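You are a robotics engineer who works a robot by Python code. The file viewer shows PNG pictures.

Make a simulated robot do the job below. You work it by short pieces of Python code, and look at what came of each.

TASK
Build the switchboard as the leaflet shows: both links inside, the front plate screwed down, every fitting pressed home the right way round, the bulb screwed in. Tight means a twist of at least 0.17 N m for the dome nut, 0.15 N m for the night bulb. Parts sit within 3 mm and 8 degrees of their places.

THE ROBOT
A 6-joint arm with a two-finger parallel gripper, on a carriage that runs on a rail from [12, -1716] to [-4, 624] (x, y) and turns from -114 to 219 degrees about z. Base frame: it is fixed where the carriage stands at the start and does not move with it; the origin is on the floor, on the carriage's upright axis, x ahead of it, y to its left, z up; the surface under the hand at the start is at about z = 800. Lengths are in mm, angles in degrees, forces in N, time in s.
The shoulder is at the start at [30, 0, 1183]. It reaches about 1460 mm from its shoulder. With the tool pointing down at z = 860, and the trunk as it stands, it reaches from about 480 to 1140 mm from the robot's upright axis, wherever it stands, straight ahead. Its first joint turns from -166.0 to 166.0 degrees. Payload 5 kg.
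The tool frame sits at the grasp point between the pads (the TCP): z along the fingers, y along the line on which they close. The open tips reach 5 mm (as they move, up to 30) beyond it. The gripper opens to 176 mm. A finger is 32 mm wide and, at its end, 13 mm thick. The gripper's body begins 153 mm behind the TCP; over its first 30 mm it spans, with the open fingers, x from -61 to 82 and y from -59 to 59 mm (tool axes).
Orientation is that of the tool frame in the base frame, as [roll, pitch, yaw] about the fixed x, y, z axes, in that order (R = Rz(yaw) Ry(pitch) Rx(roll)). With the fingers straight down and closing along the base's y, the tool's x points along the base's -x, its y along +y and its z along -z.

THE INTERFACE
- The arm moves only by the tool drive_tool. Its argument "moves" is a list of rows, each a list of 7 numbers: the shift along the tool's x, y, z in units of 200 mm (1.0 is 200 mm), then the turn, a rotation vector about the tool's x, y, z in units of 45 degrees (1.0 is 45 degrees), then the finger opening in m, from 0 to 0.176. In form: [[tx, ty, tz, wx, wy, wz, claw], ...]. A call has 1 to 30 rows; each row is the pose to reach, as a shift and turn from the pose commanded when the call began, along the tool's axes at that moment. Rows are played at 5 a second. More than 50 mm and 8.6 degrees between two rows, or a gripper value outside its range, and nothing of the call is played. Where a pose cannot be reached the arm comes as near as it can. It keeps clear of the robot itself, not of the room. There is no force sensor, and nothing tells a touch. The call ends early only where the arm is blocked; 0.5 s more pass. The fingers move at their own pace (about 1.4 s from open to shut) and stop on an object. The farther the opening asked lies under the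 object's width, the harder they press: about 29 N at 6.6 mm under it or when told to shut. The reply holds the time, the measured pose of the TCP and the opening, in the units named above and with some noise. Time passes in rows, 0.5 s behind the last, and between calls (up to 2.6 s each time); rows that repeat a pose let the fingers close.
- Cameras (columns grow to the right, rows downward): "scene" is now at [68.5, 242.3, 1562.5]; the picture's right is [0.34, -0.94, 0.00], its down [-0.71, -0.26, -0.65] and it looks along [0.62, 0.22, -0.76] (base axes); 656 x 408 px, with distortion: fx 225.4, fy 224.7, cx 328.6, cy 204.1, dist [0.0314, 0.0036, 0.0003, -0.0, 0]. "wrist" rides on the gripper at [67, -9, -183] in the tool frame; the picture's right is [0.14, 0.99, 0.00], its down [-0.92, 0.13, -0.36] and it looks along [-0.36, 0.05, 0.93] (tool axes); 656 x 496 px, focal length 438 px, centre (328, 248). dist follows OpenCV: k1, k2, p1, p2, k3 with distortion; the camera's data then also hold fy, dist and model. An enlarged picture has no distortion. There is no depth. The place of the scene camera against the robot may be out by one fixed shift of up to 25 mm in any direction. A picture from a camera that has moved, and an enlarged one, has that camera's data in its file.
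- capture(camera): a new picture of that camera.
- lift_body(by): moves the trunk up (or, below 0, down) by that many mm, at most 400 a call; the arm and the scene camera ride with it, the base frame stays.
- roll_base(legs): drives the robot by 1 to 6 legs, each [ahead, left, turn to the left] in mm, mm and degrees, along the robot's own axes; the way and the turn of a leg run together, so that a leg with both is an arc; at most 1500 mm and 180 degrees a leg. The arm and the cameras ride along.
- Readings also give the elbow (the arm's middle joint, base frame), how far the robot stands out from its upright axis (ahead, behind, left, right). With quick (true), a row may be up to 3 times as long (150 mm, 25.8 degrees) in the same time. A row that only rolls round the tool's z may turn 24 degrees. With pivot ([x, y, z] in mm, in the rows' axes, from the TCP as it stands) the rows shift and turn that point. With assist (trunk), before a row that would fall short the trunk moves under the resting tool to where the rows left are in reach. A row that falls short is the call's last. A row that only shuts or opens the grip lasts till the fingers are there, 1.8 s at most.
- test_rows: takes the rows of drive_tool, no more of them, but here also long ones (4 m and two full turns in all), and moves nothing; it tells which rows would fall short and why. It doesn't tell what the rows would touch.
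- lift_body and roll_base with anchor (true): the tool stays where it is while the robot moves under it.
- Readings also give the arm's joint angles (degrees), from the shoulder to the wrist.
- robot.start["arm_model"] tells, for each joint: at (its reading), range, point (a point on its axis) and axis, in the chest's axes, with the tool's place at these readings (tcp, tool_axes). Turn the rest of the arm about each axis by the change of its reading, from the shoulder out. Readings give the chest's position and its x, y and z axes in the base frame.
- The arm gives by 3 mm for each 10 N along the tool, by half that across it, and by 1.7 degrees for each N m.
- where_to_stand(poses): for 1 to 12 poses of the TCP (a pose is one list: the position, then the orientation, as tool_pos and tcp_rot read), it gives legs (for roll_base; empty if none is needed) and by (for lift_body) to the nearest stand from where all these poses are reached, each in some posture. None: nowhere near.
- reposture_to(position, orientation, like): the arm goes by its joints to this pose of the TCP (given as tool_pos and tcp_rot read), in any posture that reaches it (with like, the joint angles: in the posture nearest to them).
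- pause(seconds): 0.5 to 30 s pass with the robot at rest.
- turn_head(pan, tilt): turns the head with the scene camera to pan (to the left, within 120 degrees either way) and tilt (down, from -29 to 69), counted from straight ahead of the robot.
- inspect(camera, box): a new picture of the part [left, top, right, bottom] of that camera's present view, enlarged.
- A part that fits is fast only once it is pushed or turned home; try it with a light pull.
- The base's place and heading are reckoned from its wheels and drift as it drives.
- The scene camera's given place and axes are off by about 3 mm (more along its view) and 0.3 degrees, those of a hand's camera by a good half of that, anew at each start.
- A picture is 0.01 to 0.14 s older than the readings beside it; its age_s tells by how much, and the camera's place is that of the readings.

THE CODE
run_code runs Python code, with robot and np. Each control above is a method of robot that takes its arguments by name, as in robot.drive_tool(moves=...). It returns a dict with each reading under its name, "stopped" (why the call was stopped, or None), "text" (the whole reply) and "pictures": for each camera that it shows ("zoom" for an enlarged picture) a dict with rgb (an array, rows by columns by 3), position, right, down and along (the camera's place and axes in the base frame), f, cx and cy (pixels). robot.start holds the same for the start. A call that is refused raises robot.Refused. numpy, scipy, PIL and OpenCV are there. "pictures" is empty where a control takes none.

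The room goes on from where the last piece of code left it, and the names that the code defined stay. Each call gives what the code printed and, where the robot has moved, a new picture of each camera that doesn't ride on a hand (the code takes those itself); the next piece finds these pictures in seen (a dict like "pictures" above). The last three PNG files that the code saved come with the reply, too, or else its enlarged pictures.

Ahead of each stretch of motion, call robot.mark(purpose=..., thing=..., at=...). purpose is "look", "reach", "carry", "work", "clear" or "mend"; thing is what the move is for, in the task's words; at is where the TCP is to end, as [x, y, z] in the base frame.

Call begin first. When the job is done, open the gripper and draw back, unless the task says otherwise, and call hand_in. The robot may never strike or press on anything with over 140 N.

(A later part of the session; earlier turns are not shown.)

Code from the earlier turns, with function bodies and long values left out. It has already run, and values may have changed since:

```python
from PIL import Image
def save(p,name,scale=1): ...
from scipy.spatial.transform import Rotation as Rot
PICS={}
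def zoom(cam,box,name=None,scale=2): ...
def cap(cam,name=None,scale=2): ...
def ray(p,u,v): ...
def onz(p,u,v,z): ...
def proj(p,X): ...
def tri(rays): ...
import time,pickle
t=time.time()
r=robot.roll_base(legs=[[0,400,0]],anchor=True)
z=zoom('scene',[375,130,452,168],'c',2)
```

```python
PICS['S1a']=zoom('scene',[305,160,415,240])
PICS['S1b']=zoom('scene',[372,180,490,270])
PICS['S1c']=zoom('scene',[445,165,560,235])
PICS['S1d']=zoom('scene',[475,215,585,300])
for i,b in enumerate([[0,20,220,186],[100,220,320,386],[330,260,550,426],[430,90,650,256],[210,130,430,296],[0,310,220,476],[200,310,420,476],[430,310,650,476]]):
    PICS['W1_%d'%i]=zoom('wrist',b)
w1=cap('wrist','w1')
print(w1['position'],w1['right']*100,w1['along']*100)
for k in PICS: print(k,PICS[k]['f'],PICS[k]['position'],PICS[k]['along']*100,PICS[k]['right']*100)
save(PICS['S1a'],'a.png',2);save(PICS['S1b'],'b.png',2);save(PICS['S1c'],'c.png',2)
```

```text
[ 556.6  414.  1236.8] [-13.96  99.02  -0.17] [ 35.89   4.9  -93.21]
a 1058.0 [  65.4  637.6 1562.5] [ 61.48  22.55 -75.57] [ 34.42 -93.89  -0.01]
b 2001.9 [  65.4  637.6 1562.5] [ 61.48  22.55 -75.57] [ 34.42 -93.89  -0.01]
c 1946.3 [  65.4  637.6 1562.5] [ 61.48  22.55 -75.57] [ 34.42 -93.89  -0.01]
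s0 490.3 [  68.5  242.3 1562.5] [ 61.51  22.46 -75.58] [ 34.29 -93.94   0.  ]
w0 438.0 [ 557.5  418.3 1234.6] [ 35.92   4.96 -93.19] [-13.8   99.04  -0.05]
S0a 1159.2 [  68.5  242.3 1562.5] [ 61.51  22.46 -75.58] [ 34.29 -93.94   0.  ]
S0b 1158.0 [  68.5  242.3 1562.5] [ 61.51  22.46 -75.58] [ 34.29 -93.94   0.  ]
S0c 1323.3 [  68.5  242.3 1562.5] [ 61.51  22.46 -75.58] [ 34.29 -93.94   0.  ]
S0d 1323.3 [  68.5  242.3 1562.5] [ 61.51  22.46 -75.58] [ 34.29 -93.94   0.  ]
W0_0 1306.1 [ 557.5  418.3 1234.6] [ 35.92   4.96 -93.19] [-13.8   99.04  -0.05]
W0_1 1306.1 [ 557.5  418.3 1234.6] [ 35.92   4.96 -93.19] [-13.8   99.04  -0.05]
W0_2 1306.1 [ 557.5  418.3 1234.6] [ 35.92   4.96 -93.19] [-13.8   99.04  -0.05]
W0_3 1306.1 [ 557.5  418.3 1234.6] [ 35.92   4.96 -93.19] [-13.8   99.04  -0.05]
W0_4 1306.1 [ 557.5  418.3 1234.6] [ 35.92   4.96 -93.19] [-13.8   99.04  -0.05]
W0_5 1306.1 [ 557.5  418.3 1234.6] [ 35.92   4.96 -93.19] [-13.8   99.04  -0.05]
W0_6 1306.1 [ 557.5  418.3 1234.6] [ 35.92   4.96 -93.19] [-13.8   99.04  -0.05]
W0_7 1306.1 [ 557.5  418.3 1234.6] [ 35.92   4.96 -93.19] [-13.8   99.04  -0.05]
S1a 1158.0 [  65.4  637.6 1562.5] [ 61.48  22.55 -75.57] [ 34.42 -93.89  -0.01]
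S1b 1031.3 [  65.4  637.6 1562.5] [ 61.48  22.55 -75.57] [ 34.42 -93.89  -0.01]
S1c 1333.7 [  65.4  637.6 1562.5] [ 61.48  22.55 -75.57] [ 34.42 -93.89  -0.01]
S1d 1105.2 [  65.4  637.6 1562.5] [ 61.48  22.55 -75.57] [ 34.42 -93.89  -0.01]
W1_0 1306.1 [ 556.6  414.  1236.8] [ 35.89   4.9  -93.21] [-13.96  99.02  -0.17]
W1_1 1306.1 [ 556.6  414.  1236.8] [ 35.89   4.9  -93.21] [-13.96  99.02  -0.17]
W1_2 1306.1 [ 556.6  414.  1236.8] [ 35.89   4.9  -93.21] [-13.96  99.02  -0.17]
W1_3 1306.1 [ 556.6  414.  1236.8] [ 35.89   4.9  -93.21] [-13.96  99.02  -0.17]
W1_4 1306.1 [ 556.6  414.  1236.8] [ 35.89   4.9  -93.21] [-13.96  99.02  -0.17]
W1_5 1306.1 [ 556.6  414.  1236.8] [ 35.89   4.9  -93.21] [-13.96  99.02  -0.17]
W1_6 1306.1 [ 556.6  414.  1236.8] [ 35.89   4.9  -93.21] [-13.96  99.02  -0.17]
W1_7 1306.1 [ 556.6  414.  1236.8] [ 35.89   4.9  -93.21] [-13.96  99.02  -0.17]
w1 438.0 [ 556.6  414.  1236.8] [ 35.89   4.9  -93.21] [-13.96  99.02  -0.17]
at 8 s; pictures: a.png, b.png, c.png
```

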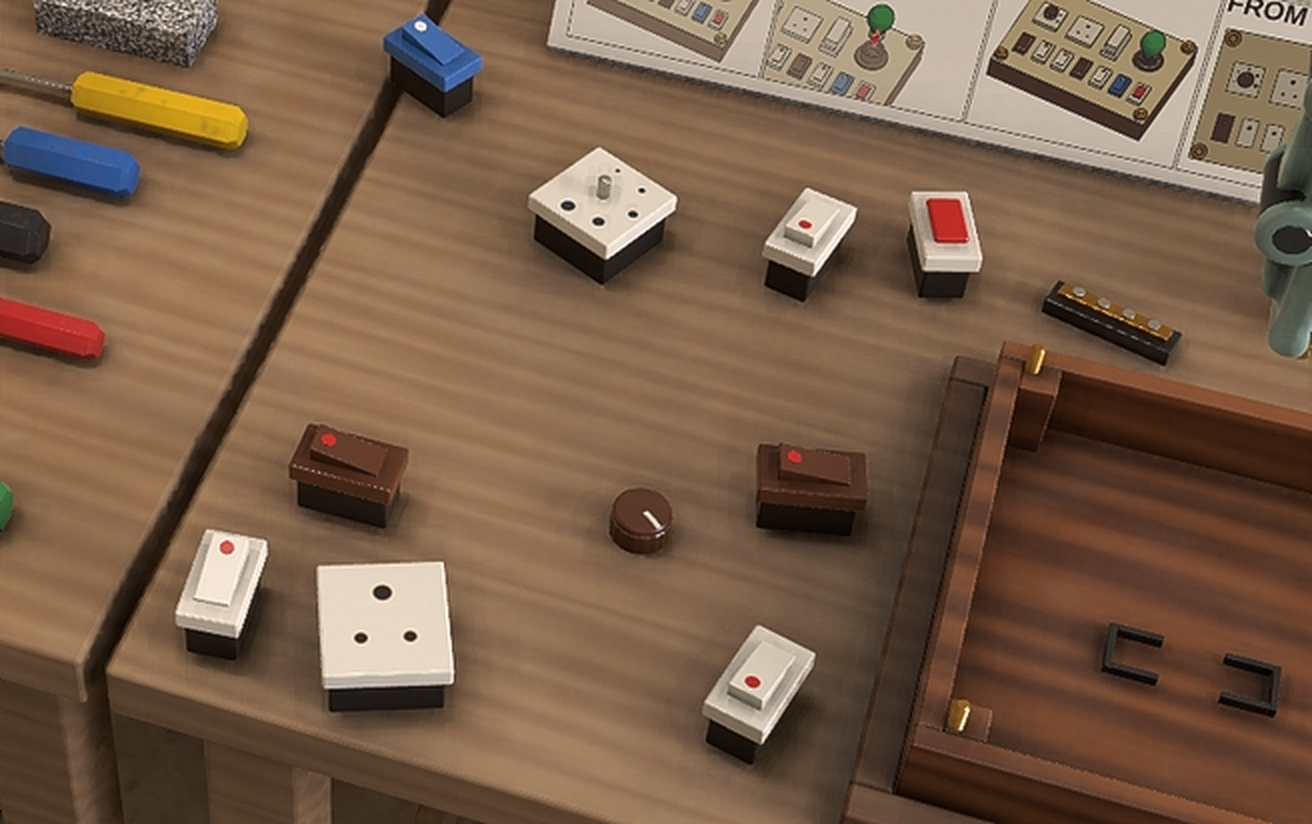

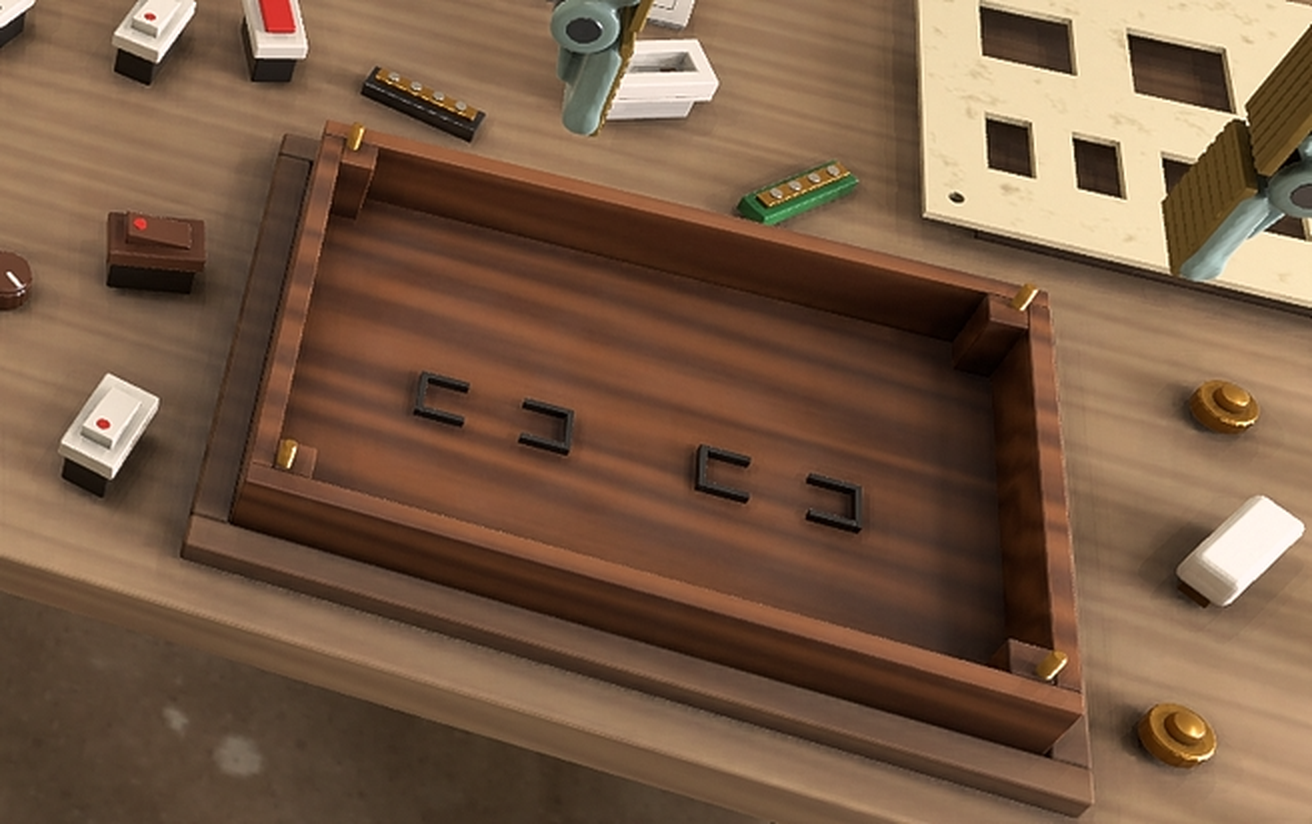

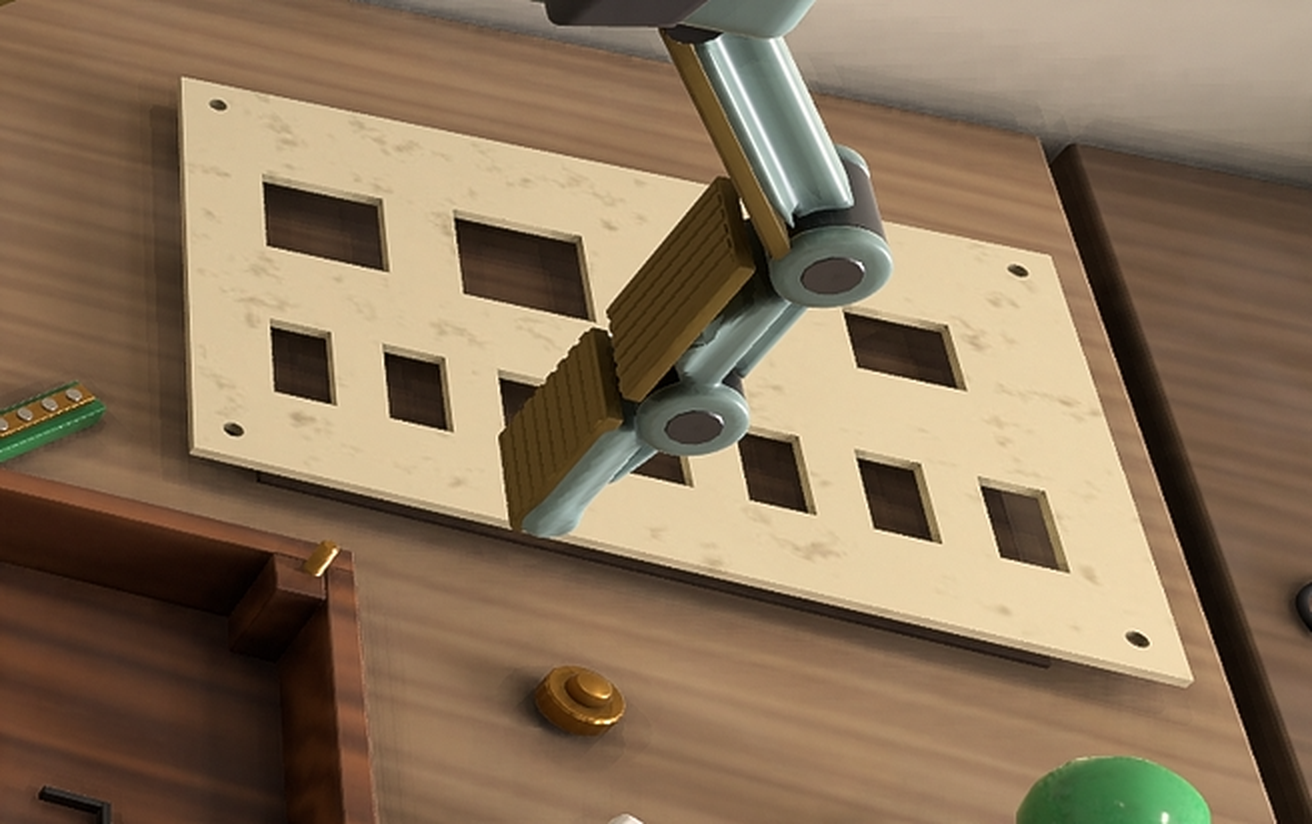

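```python
def mosaic(keys,name,cols=2,scale=1):
    ims=[np.asarray(PICS[k]['rgb'] if isinstance(k,str) else k).astype(np.uint8) for k in keys]
    h=max(i.shape[0] for i in ims);w=max(i.shape[1] for i in ims)
    rows=(len(ims)+cols-1)//cols
    M=np.zeros((rows*h,cols*w,3),np.uint8)
    for n,i in enumerate(ims):
        M[(n//cols)*h:(n//cols)*h+i.shape[0],(n%cols)*w:(n%cols)*w+i.shape[1]]=i
    im=Image.fromarray(M)
    if scale!=1: im=im.resize((im.width*scale,im.height*scale),Image.LANCZOS)
    im.save(name+'.png')
mosaic(['W1_3','W1_5','W1_6','W1_7'],'a')
mosaic(['W0_3','W0_5','W0_6','W0_7'],'b')
mosaic(['S0b','S0d','S1d'],'c')
```

```text
at 8 s; pictures: a.png, b.png, c.png
```

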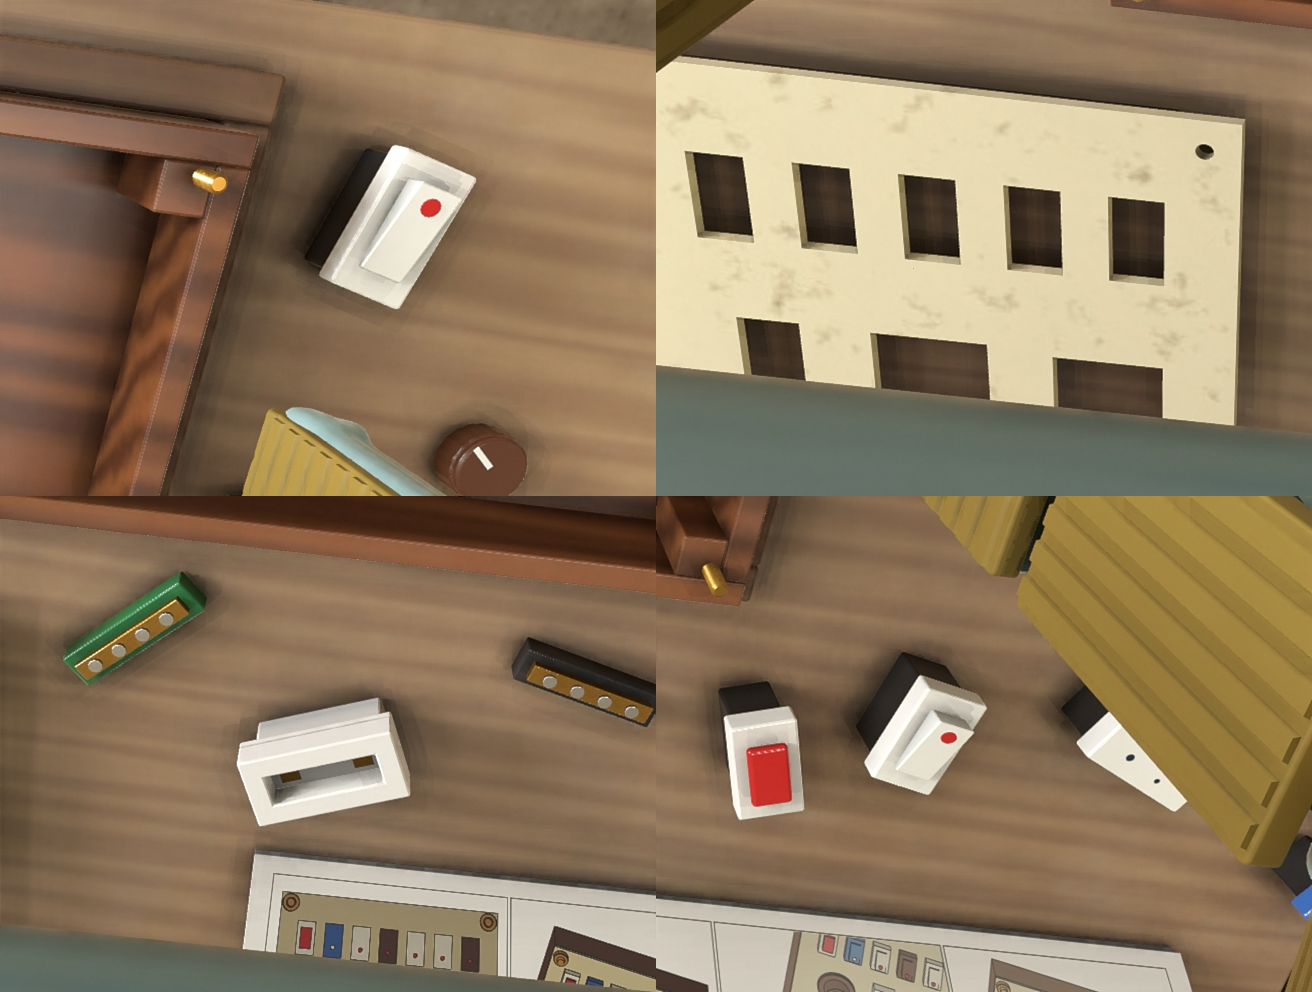

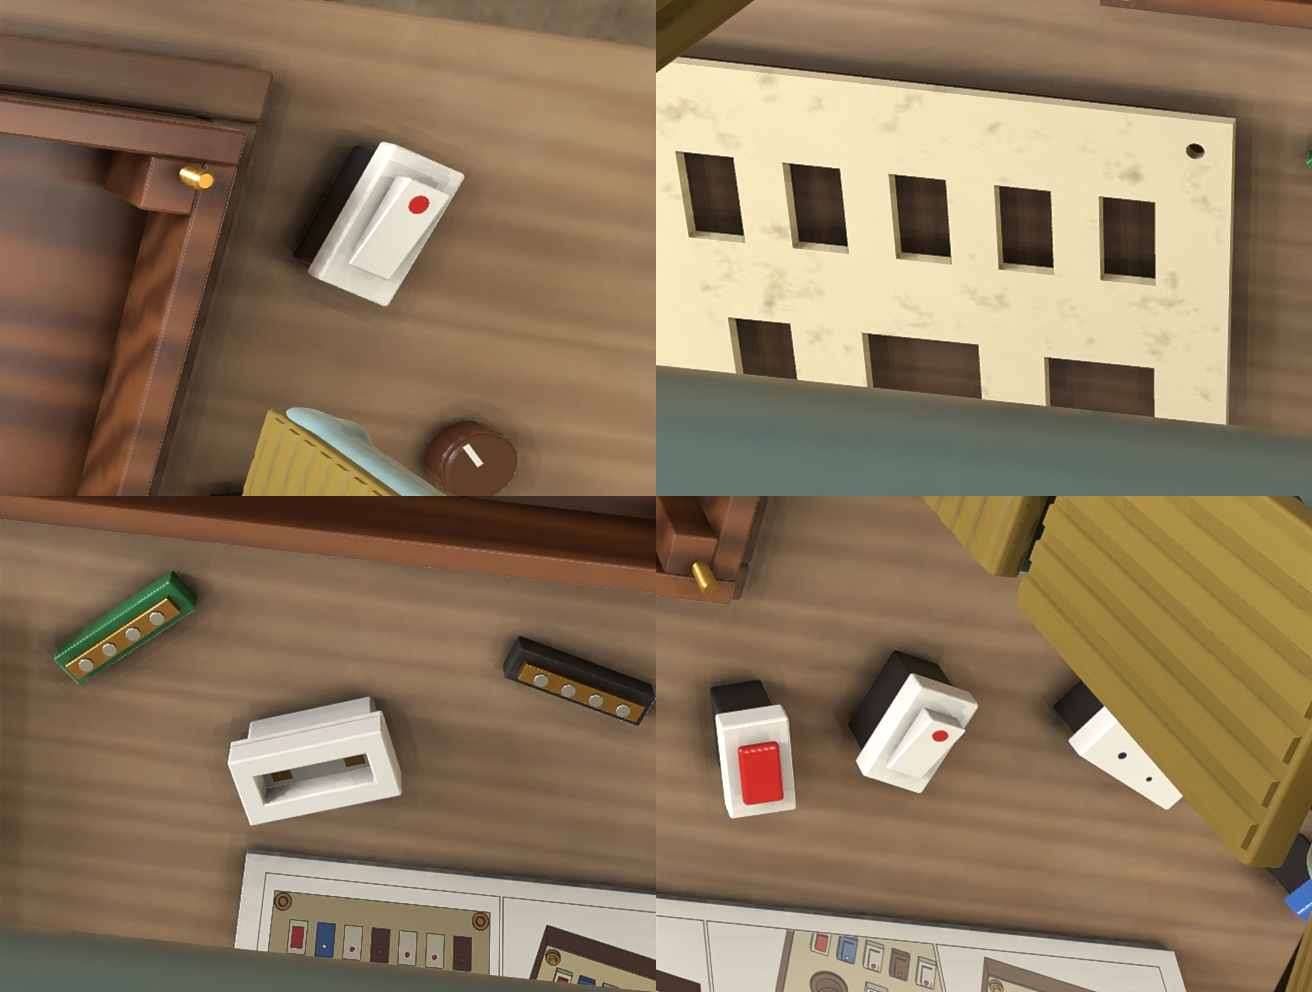

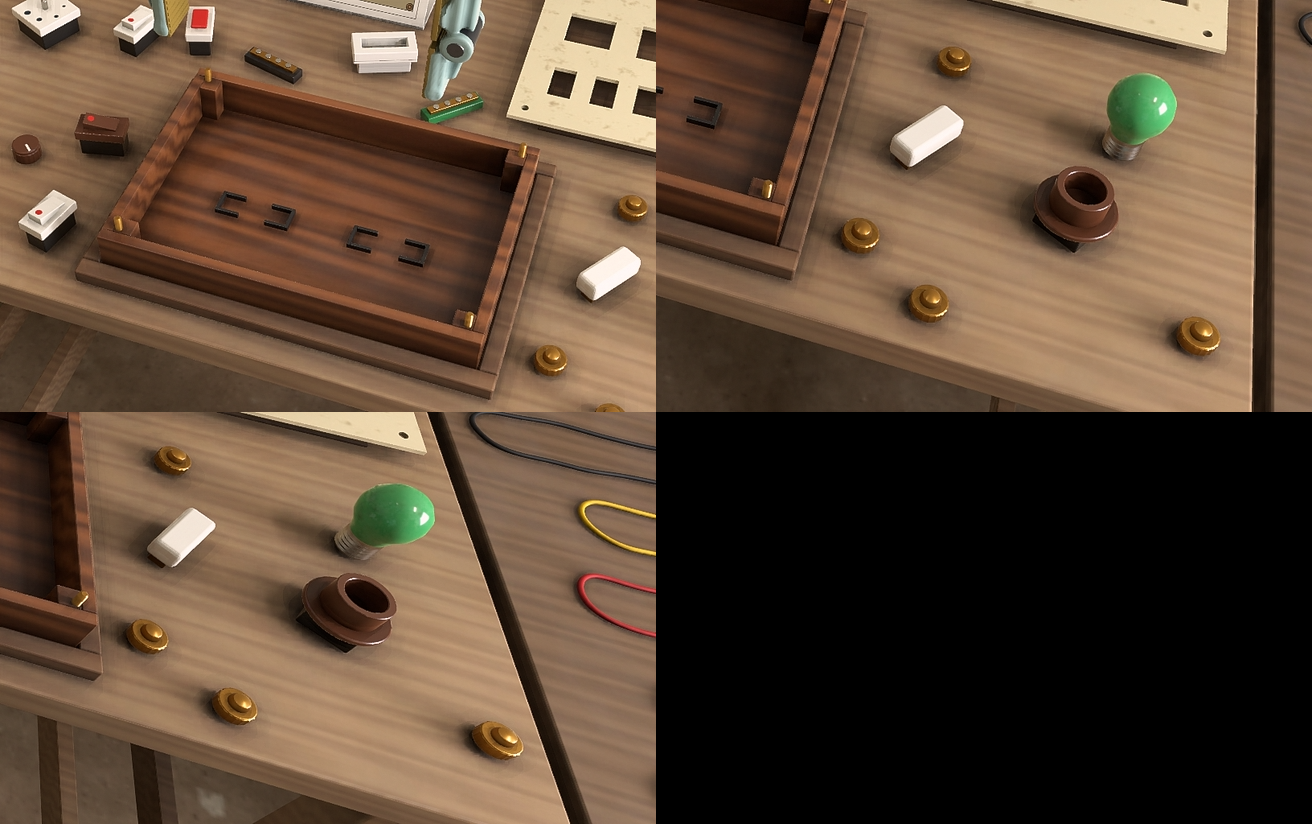

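```python
from scipy.optimize import least_squares
from scipy import ndimage as ndi
for k,p in PICS.items():
    p['shot']={'S0':'S0','S1':'S1','W0':'W0','W1':'W1','s0':'S0','w0':'W0','w1':'W1'}.get(k[:2])
def blob(p,u,v,r):
    im=np.asarray(p['rgb']).astype(float)
    for it in range(3):
        R=int(np.ceil(r*1.7))+1; iu,iv=int(u),int(v)
        if iu-R<0 or iv-R<0 or iu+R>=im.shape[1] or iv+R>=im.shape[0]: return u,v
        P=im[iv-R:iv+R+1,iu-R:iu+R+1]; yy,xx=np.mgrid[iv-R:iv+R+1,iu-R:iu+R+1]+0.5
        d=np.hypot(xx-u,yy-v)
        c=P[d<=max(0.8,r*0.45)].mean(0); b=np.median(P[(d>r*1.15)&(d<r*1.6)],0)
        w=((P-b)@(c-b))/((c-b)@(c-b)); w=np.clip((w-0.25)/0.5,0,1)*(d<r*1.45)
        u,v=(w*xx).sum()/w.sum(),(w*yy).sum()/w.sum()
    return u,v
SHOTS={}; OBS=[]
def obs(pk,lm,u,v,s=1,r=None,sig=0.4):
    p=PICS[pk] if isinstance(pk,str) else pk; u/=s; v/=s
    if r:
        u2,v2=blob(p,u,v,r)
        if np.hypot(u2-u,v2-v)>max(1.5,r*0.6): print('moved',lm,u,v,u2,v2)
        u,v=u2,v2
    sh=p['shot']
    if sh not in SHOTS:
        R=np.stack([p['right'],p['down'],p['along']],1); U,_,Vt=np.linalg.svd(R)
        SHOTS[sh]=dict(o=np.array(p['position'],float),R=U@Vt,type='scene' if sh[0]=='S' else 'wrist',stand0=sh in('S0','W0'))
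    OBS[:]=[o for o in OBS if not(o[0]==sh and o[1]==lm)]
    OBS.append((sh,lm,(u-p['cx'])/p['f'],(v-p['cy'])/p['f'],sig/p['f']))
for lm,a,b,r in [('blue',(557,96),(420,26),2.5),('reg1',(647,251),(568,205),3),('reg2',(670,265),(598,221),2.5),('reg3',(704,259),(633,214),2.2),('reg4',(719,238),(641,190),2),('w1',(854,266),(805,225),3),('br1',(352,449),(328,440),3.2),('br2',(773,463),(794,457),3.2),('w2',(227,540),(227,547),3.2),('so1',(364,579),(382,592),4),('so2',(331,617),(360,638),3),('so3',(377,615),(410,636),3),('w3',(670,651),(752,682),3.2)]:
    obs('S0a',lm,*a,s=2,r=r,sig=0.25);obs('S1a',lm,*b,s=2,r=r,sig=0.25)
for i,(a,b) in enumerate(zip([(1110,329),(1130,338),(1149,347),(1168,356)],[(1079,292),(1104,303),(1129,314),(1154,325)])):
    obs('S0a','bk%d'%i,*a,s=2,sig=0.6);obs('S1a','bk%d'%i,*b,s=2,sig=0.6)
for i,(a,b) in enumerate(zip([(148,419),(173,411),(199,403),(224,395)],[(776,194),(796,186),(815,178),(834,170)])):
    obs('S0c','gr%d'%i,*a,s=2,sig=0.6);obs('S1b','gr%d'%i,*b,s=2,sig=0.6)
for lm,a,b in [('pFL',(440,148),(218,104)),('pFR',(1118,288),(1017,270)),('pNR',(1103,596),(1136,638)),('pNL',(350,422),(233,429))]:
    obs('S0c',lm,*a,s=2,sig=0.6);obs('S1c',lm,*b,s=2,sig=0.6)
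W={'W1':dict(w3=(431,208),pNL=(1204,151),gr=[(166,619),(142,635),(119,650),(95,666)],bk=[(632,712),(605,702),(577,692),(549,682)],w1=(949,738),reg3=(1130,758),reg4=(1157,781)),
   'W0':dict(w3=(419,204),pNL=(1195,151),gr=[(157,618),(133,634),(109,650),(86,665)],bk=[(623,710),(596,700),(568,690),(541,680)],w1=(940,736),reg3=(1122,755),reg4=(1149,779))}
for sh,d in W.items():
    obs(sh+'_3','w3',*d['w3'],r=10); obs(sh+'_5','pNL',d['pNL'][0]-656,d['pNL'][1],sig=0.7)
    for i in range(4):
        obs(sh+'_6','gr%d'%i,d['gr'][i][0],d['gr'][i][1]-496,sig=0.7); obs(sh+'_6','bk%d'%i,d['bk'][i][0],d['bk'][i][1]-496,sig=0.7)
    for lm,r in (('w1',7),('reg3',4),('reg4',3)): obs(sh+'_7',lm,d[lm][0]-656,d[lm][1]-496,r=r)
obs('W1_3','sNL',219,184,sig=0.7);obs('W0_3','sNL',206,180,sig=0.7)
obs('W0_0','sNR',924,502,s=2,sig=0.7)
obs('S1b','sNL',290,444,s=2,sig=0.8);obs('S1b','sNR',1058,657,s=2,sig=0.8)
obs('S0b','sNL',117,219,sig=0.8);obs('S0b','sNR',470,315,sig=0.8)
CAL=dict(wrist=np.zeros(6),scene=np.zeros(6),b0=np.zeros(3)); NOISE={}; LM={}
SIGN=dict(wrist=[0.6]*3+[0.08]*3,scene=[0.6]*3+[0.04]*3)
def rv(a): return Rot.from_rotvec(np.radians(a)).as_matrix()
def campose(S,cal,nz):
    m=cal[S['type']]
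    o=S['o']+S['R']@m[:3]+nz[:3]; R=rv(nz[3:])@S['R']@rv(m[3:])
    if S.get('stand0'):
        Rb=rv([0,0,cal['b0'][2]]); o=Rb@o+[cal['b0'][0],cal['b0'][1],0]; R=Rb@R
    return o,R
EXTRA=[]
def BA(verbose=True):
    shots=sorted({o[0] for o in OBS}); cnt={}
    for o in OBS: cnt[o[1]]=cnt.get(o[1],0)+1
    lms=sorted(k for k in cnt if cnt[k]>=2); ob=[o for o in OBS if o[1] in lms]
    for l in lms:
        if l not in LM:
            rr=[]
            for o in ob:
                if o[1]==l:
                    oo,R=campose(SHOTS[o[0]],CAL,NOISE.get(o[0],np.zeros(6))); d=R@[o[2],o[3],1]; rr.append((oo,d/np.linalg.norm(d)))
            LM[l]=tri(rr)[0]; LM[l][2]=np.clip(LM[l][2],780,950)
    x0=np.concatenate([CAL['wrist'],CAL['scene'],CAL['b0']]+[NOISE.get(s,np.zeros(6)) for s in shots]+[LM[l] for l in lms])
    si=np.array([shots.index(o[0]) for o in ob]); li=np.array([lms.index(o[1]) for o in ob]); xy=np.array([o[2:4] for o in ob]); sg=np.array([o[4] for o in ob])
    ns=len(shots); sn=np.array([SIGN[SHOTS[s]['type']] for s in shots])
    def un(x): return dict(wrist=x[:6],scene=x[6:12],b0=x[12:15]),x[15:15+6*ns].reshape(-1,6),x[15+6*ns:].reshape(-1,3)
    def f(x):
        cal,nz,L=un(x); P=[campose(SHOTS[s],cal,nz[i]) for i,s in enumerate(shots)]
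        O=np.array([p[0] for p in P])[si];R=np.array([p[1] for p in P])[si]
        c=np.einsum('nij,ni->nj',R,L[li]-O); e=(c[:,:2]/c[:,2:]-xy)/sg[:,None]
        Ld=dict(zip(lms,L)); ex=[np.atleast_1d(g(Ld)) for g in EXTRA]
        return np.concatenate([e.ravel(),cal['wrist']/([1.5]*3+[0.17]*3),cal['scene']/([15]*3+[0.3]*3),cal['b0']/[4,6,0.3],(nz/sn).ravel()]+ex)
    s=least_squares(f,x0,loss='soft_l1',f_scale=2.5,x_scale='jac')
    cal,nz,L=un(s.x); CAL.update(cal); NOISE.update(dict(zip(shots,nz))); LM.update(dict(zip(lms,L)))
    sd=np.sqrt(np.diag(np.linalg.inv(s.jac.T@s.jac))); sc,snz,sL=un(sd)
    e=s.fun[:2*len(ob)].reshape(-1,2)
    if verbose:
        print('rms',np.sqrt((e**2).mean()))
        for k in cal: print(k,cal[k],'+-',sc[k])
        for i,k in enumerate(shots): print(k,nz[i])
        for i,o in enumerate(ob):
            if np.abs(e[i]).max()>2.5: print('bad',o[0],o[1],e[i])
    return dict(zip(lms,sL))
sd=BA()
for k in sd: print(k,LM[k],sd[k])
```

```text
rms 3.8754838311817608
wrist [ 0.29  0.21 -0.04  0.29 -1.61 -0.22] +- [1.5  1.5  1.49 0.21 0.22 0.14]
scene [30.18 34.44 -7.26  1.12 -0.06  0.44] +- [2.82 3.32 2.92 0.24 0.19 0.16]
b0 [-1.31  0.29 -0.04] +- [1.06 1.2  0.06]
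S0 [ 0.02 -0.01 -0.59 -0.01  0.05 -0.  ]
S1 [-0.04 -0.04  0.56  0.02 -0.06  0.  ]
W0 [-0.04  0.01  0.74 -0.09 -0.01  0.01]
W1 [ 0.07  0.04 -0.72 -0.02  0.05 -0.  ]
bad S0 reg3 [30.66 -0.43]
bad S1 reg3 [-1.53 -8.88]
bad S0 reg4 [-10.72 -10.06]
bad S1 reg4 [-0.34 -9.01]
bad S0 w1 [ 0.88 21.14]
bad S1 w1 [ 1.54 23.34]
bad S0 bk0 [-2.73  2.02]
bad S1 bk0 [2.09 3.6 ]
bad S0 bk1 [-3.36  1.62]
bad S1 bk1 [1.76 2.86]
bad S0 pNL [ 3.76 -0.8 ]
bad S1 sNL [-3.18 -1.2 ]
bad S0 sNL [-2.68 -2.67]
bk0 [868.87 541.77 815.4 ] [2.95 2.54 3.13]
bk1 [865.69 530.49 815.62] [2.89 2.52 3.05]
bk2 [863.03 519.09 815.25] [2.88 2.51 3.03]
bk3 [860.21 507.87 815.04] [2.85 2.5  2.99]
blue [927.48 876.36 839.07] [3.31 2.94 3.51]
br1 [654.86 825.46 836.22] [2.6  2.55 3.05]
br2 [711.78 641.65 834.34] [2.46 2.37 2.58]
gr0 [859.11 357.7  808.16] [2.87 2.57 2.94]
gr1 [867.69 348.97 808.34] [2.91 2.58 2.96]
gr2 [876.62 340.19 807.92] [2.95 2.61 2.99]
gr3 [885.25 331.44 807.98] [2.99 2.63 3.02]
pFL [1070.87  278.44  816.78] [3.97 2.85 3.61]
pFR [1073.59  -14.7   812.75] [4.46 3.48 4.18]
pNL [881.65 276.51 812.46] [3.11 2.75 3.16]
pNR [881.4  -15.77 809.96] [3.64 3.26 3.77]
reg1 [833.95 773.36 830.32] [2.86 2.62 3.08]
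reg2 [828.88 757.48 829.69] [2.83 2.59 3.03]
reg3 [858.57 748.09 814.52] [2.77 2.66 2.98]
reg4 [851.51 743.73 836.54] [2.69 2.59 2.89]
sNL [594.16 558.7  853.96] [2.21 2.26 2.6 ]
sNR [596.06 264.08 849.13] [2.31 2.41 2.41]
so1 [591.85 780.12 827.94] [2.5  2.45 2.91]
so2 [567.7  780.65 827.84] [2.49 2.44 2.92]
so3 [575.14 762.84 827.57] [2.47 2.42 2.86]
w1 [847.87 665.82 832.37] [2.64 2.51 2.78]
w2 [586.92 844.1  835.66] [2.57 2.55 3.12]
w3 [594.8  631.98 832.03] [2.28 2.32 2.4 ]
at 8 s; pictures: none, as the robot has not moved
```

```python
OBS[:]=[o for o in OBS if not(o[0][0]=='W' and o[1] in('reg3','reg4'))]
for sh,d in W.items():
    for lm,k,r in (('reg4','reg3',4),('reg5','reg4',3)): obs(sh+'_7',lm,d[k][0]-656,d[k][1]-496,r=r)
obs('S0a','reg5',703,222,s=2,sig=0.6);obs('S1a','reg5',618,171,s=2,sig=0.6)
CAL=dict(wrist=np.zeros(6),scene=np.zeros(6),b0=np.zeros(3)); NOISE={}; LM={}
sd=BA()
for k in sd: print(k,LM[k],sd[k])
```

```text
rms 0.29605437152098085
wrist [ 0.16  0.13 -0.02  0.1  -0.09  0.07] +- [1.5  1.5  1.49 0.16 0.13 0.13]
scene [13.43 16.54 -4.83  0.26  0.13  0.11] +- [2.61 2.74 2.81 0.17 0.14 0.13]
b0 [-0.36 -0.21 -0.  ] +- [1.03 1.17 0.06]
S0 [ 0.24 -0.   -0.07  0.   -0.01 -0.  ]
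S1 [-0.25 -0.03  0.06 -0.    0.01 -0.  ]
W0 [-0.25  0.    0.93 -0.04  0.01 -0.01]
W1 [ 0.26  0.03 -0.91  0.02  0.01 -0.01]
bk0 [873.95 557.03 811.1 ] [2.59 2.06 2.74]
bk1 [870.54 545.44 811.34] [2.58 2.05 2.74]
bk2 [867.56 533.77 811.12] [2.57 2.04 2.74]
bk3 [864.37 522.28 811.16] [2.57 2.03 2.74]
blue [926.74 891.09 833.02] [2.94 2.65 3.01]
br1 [654.87 839.94 833.18] [2.27 2.3  2.69]
br2 [711.45 655.69 833.58] [2.2  2.   2.42]
gr0 [856.1  371.4  811.52] [2.61 2.07 2.79]
gr1 [864.23 362.84 812.04] [2.64 2.08 2.79]
gr2 [872.79 354.26 811.81] [2.68 2.1  2.82]
gr3 [881.12 345.7  811.97] [2.72 2.12 2.83]
pFL [1068.35  293.5   817.81] [3.72 2.34 3.28]
pFR [1070.01    1.81  818.27] [4.12 3.04 3.66]
pNL [875.28 292.34 818.49] [2.68 2.18 2.77]
pNR [878.48   0.32 817.96] [3.3  2.89 3.33]
reg1 [833.37 787.74 826.52] [2.55 2.3  2.73]
reg2 [828.29 771.82 826.17] [2.52 2.26 2.71]
reg3 [838.36 758.21 826.26] [2.53 2.24 2.7 ]
reg4 [855.32 758.56 826.42] [2.45 2.24 2.61]
reg5 [864.63 772.68 826.47] [2.53 2.34 2.71]
sNL [593.98 570.53 854.82] [1.97 1.91 2.36]
sNR [595.99 278.28 854.99] [2.06 2.06 2.35]
so1 [591.82 794.31 826.1 ] [2.19 2.18 2.61]
so2 [567.7  794.83 826.2 ] [2.18 2.18 2.62]
so3 [575.12 776.95 826.14] [2.16 2.15 2.58]
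w1 [850.99 681.79 833.22] [2.39 2.11 2.52]
w2 [587.05 858.65 832.88] [2.24 2.33 2.73]
w3 [594.38 645.82 832.97] [2.02 1.97 2.31]
at 8 s; pictures: none, as the robot has not moved
```

```python
def Rdown(yaw,tilt=(0,0)): return rv([tilt[0],tilt[1],0])@Rot.from_euler('xyz',[180,0,yaw],degrees=True).as_matrix()
def Rread(r): return Rot.from_euler('xyz',r['tcp_rot'],degrees=True).as_matrix()
ST=dict(p=np.array([623.8,423.4,1053.6]),R=Rot.from_euler('xyz',[179.93,0,-179.92],degrees=True).as_matrix(),yaw=180.08,gap=176.,tilt=np.zeros(2))
LOG=[]
def rows_from(poses):
    rows=[]
    for p,R,g in poses:
        t=ST['R'].T@(np.array(p)-ST['p'])/200
        w=np.degrees(Rot.from_matrix(ST['R'].T@R).as_rotvec())/45
        rows.append([float(a) for a in (*t,*w,np.clip(g/1000,0,0.176))])
    return rows
def play(Q,verbose=True,**kw):
    # Q rows: x,y,z,yaw,gap[,tiltx,tilty]
    Q=np.array([list(q)+([*ST['tilt']] if len(q)==5 else []) for q in Q],float)
    for i in range(0,len(Q),30):
        q=Q[i:i+30]; poses=[(a[:3],Rdown(a[3],a[5:7]),a[4]) for a in q]
        r=robot.drive_tool(moves=rows_from(poses),**kw)
        ST.update(p=q[-1,:3].copy(),R=poses[-1][1],yaw=q[-1,3],gap=q[-1,4],tilt=q[-1,5:7].copy())
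        e=np.array(r['tool_pos'])-ST['p']; er=np.degrees(Rot.from_matrix(Rread(r)@ST['R'].T).as_rotvec())
        LOG.append(dict(cmd=q[-1].copy(),pos=np.array(r['tool_pos']),rot=np.array(r['tcp_rot']),gap=r['finger_gap'],e=e,er=er,j=np.array(r['joint angles']),t=r['clock'],chest=np.array(r['chest position'])))
        ST['r']=r
        if verbose or r['stopped']: print('t',r['clock'],'cmd',q[-1,:5],'err',e,'rot',er,'gap',r['finger_gap'],'j7',r['joint angles'][-1],'STOP:'+str(r['stopped']) if r['stopped'] else '')
        if r['stopped']: print(r['text']); raise RuntimeError('stopped')
    return r
def cur(): return np.array([*ST['p'],ST['yaw'],ST['gap'],*ST['tilt']])
def plan(wps,v=44,w=8.0,blend=30,nmin=2,ramp=2.0):
    # smooth path through waypoints (x,y,z,yaw,gap[,tilt]); corners rounded by ~blend mm; eased ends
    P=[cur()]
    for a in wps:
        a=list(a); P.append(np.array(a+list(P[-1][len(a):]),float))
    pts=[P[0]]
    for i in range(1,len(P)-1):
        la=np.linalg.norm((P[i]-P[i-1])[:3]); lb=np.linalg.norm((P[i+1]-P[i])[:3])
        A=P[i]+(P[i-1]-P[i])*min(0.5,blend/max(la,1e-6)); B=P[i]+(P[i+1]-P[i])*min(0.5,blend/max(lb,1e-6))
        for t in np.linspace(0,1,13): pts.append((1-t)**2*A+2*t*(1-t)*P[i]+t*t*B)
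    pts.append(P[-1]); pts=np.array(pts); d=np.diff(pts,axis=0)
    c=np.maximum(np.linalg.norm(d[:,:3],axis=1)/v,np.linalg.norm(d[:,[3,5,6]],axis=1)/w)+1e-9
    s=np.concatenate([[0],np.cumsum(c)]); L=s[-1]
    n=max(nmin,int(np.ceil(L)))
    while True:
        k=np.arange(n)+0.5; sp=np.minimum(1,np.minimum(k,n-k)/ramp)
        if sp.sum()>=L: break
        n+=1
    ss=np.cumsum(sp)/sp.sum()*L
    return np.stack([np.interp(ss,s,pts[:,j]) for j in range(7)],1)
def go(*wps,hold=0,verbose=True,**kw):
    Q=plan(wps,**kw)
    if hold: Q=np.vstack([Q]+[Q[-1]]*hold)
    return play(Q,verbose)
robot.mark(purpose='reach',thing='black link',at=[869,540,835])
r=go([869,539.7,895,254.6,36])
print(r['text'])
w=cap('wrist','a'); print(w['position'],w['along'],w['age_s'])
```

```text
t 11.4 cmd [869.  539.7 895.  254.6  36. ] err [-0.8  0.1  0.8] rot [ 0.07 -0.12 -0.  ] gap 36.6 j7 -65.1 
clock: 11.4
tool_pos: [868.2, 539.8, 895.8]
tcp_rot: [-179.9, 0.1, -105.4]
finger_gap: 36.6
joint angles: [-9.6, 49.8, 0.0, 91.6, 0.2, 38.6, -65.1]
elbow: [545.6, 483.9, 1565.1]
joints allow a turn about the tool's z of: [230.0, -100.0]
trunk travel left (down, up): [-150.0, 200.0]
robot x, y, heading: [-2.3, 391.6, 0.0]
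stands out: [940.0, 247.0, 459.0, 2342.0]
chest position: [-2.7, 394.8, 1183.8]
chest axes: [[1.0, 0.0015, 0.0001], [-0.0015, 1.0, 0.0], [-0.0001, 0.0, 1.0]]
head pan, tilt: [20.1, 49.1]
[ 860.9  471.7 1078.8] [ 0.05  0.36 -0.93] 0.042
at 11 s; pictures: scene, a.png
```

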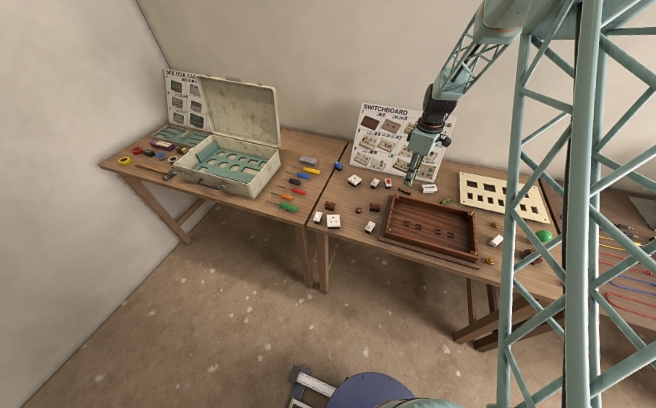

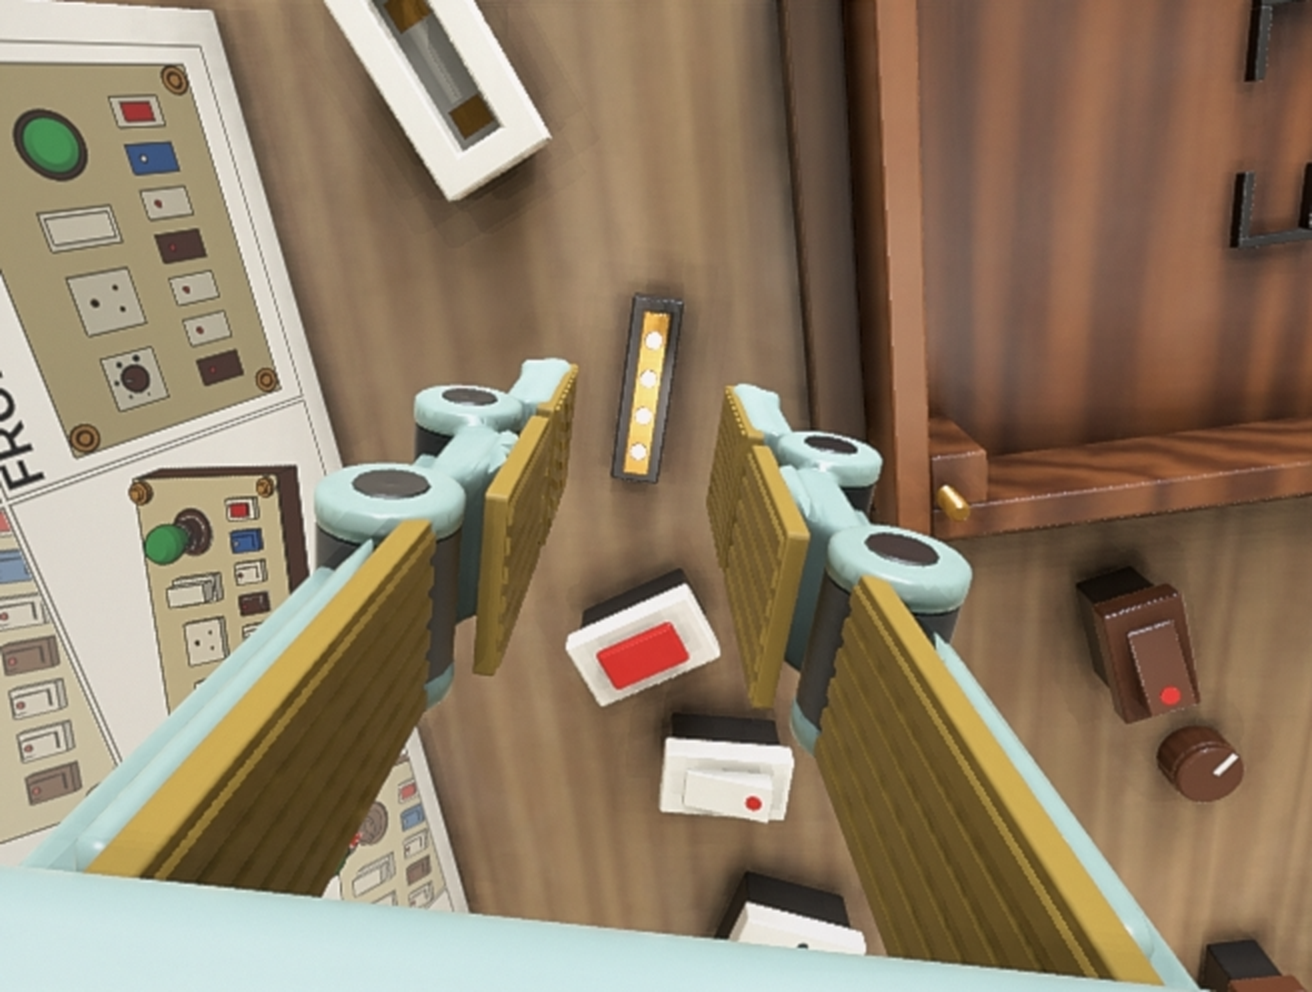

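```python
def shotname(cam): return ('S' if cam=='scene' else 'W')+'%d'%(len(LOG)+1)
def calp(p,nz=True):
    R=np.stack([p['right'],p['down'],p['along']],1); U,_,Vt=np.linalg.svd(R); sh=p['shot']
    S=dict(o=np.array(p['position'],float),R=U@Vt,type='scene' if sh[0]=='S' else 'wrist',stand0=sh in('S0','W0'))
    o,R=campose(S,CAL,NOISE.get(sh,np.zeros(6)) if nz else np.zeros(6))
    q=dict(p); q.update(position=o,right=R[:,0],down=R[:,1],along=R[:,2]); return q
_zoom=zoom;_cap=cap
BASE={}
def zoom(cam,box,name=None,scale=2):
    z=_zoom(cam,box,name,scale); z['shot']=shotname(cam); return z
def cap(cam,name=None,scale=2):
    z=_cap(cam,name,scale); z['shot']=shotname(cam); BASE[z['shot']]=z; return z
def base(cam):
    s=shotname(cam)
    if s not in BASE: cap(cam)
    return BASE[s]
def look(cam,X,mag=6,name=None,scale=2):
    b=base(cam); u,v=proj(calp(b),X)[0]; H,Wd=b['rgb'].shape[:2]; hw,hh=Wd/mag/2,H/mag/2
    u=np.clip(u,hw,Wd-hw); v=np.clip(v,hh,H-hh)
    return zoom(cam,[round(u-hw),round(v-hh),round(u+hw),round(v+hh)],name,scale)
zoom('wrist',[240,135,405,260],'a')
look('scene',[869,540,850],6,'b')
zoom('wrist',[10,120,120,235],'c')
print(PICS['b']['position'],PICS['b']['f'])
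```

```text
[  65.2  637.8 1562.5] 1362.0
at 11 s; pictures: a.png, b.png, c.png
```

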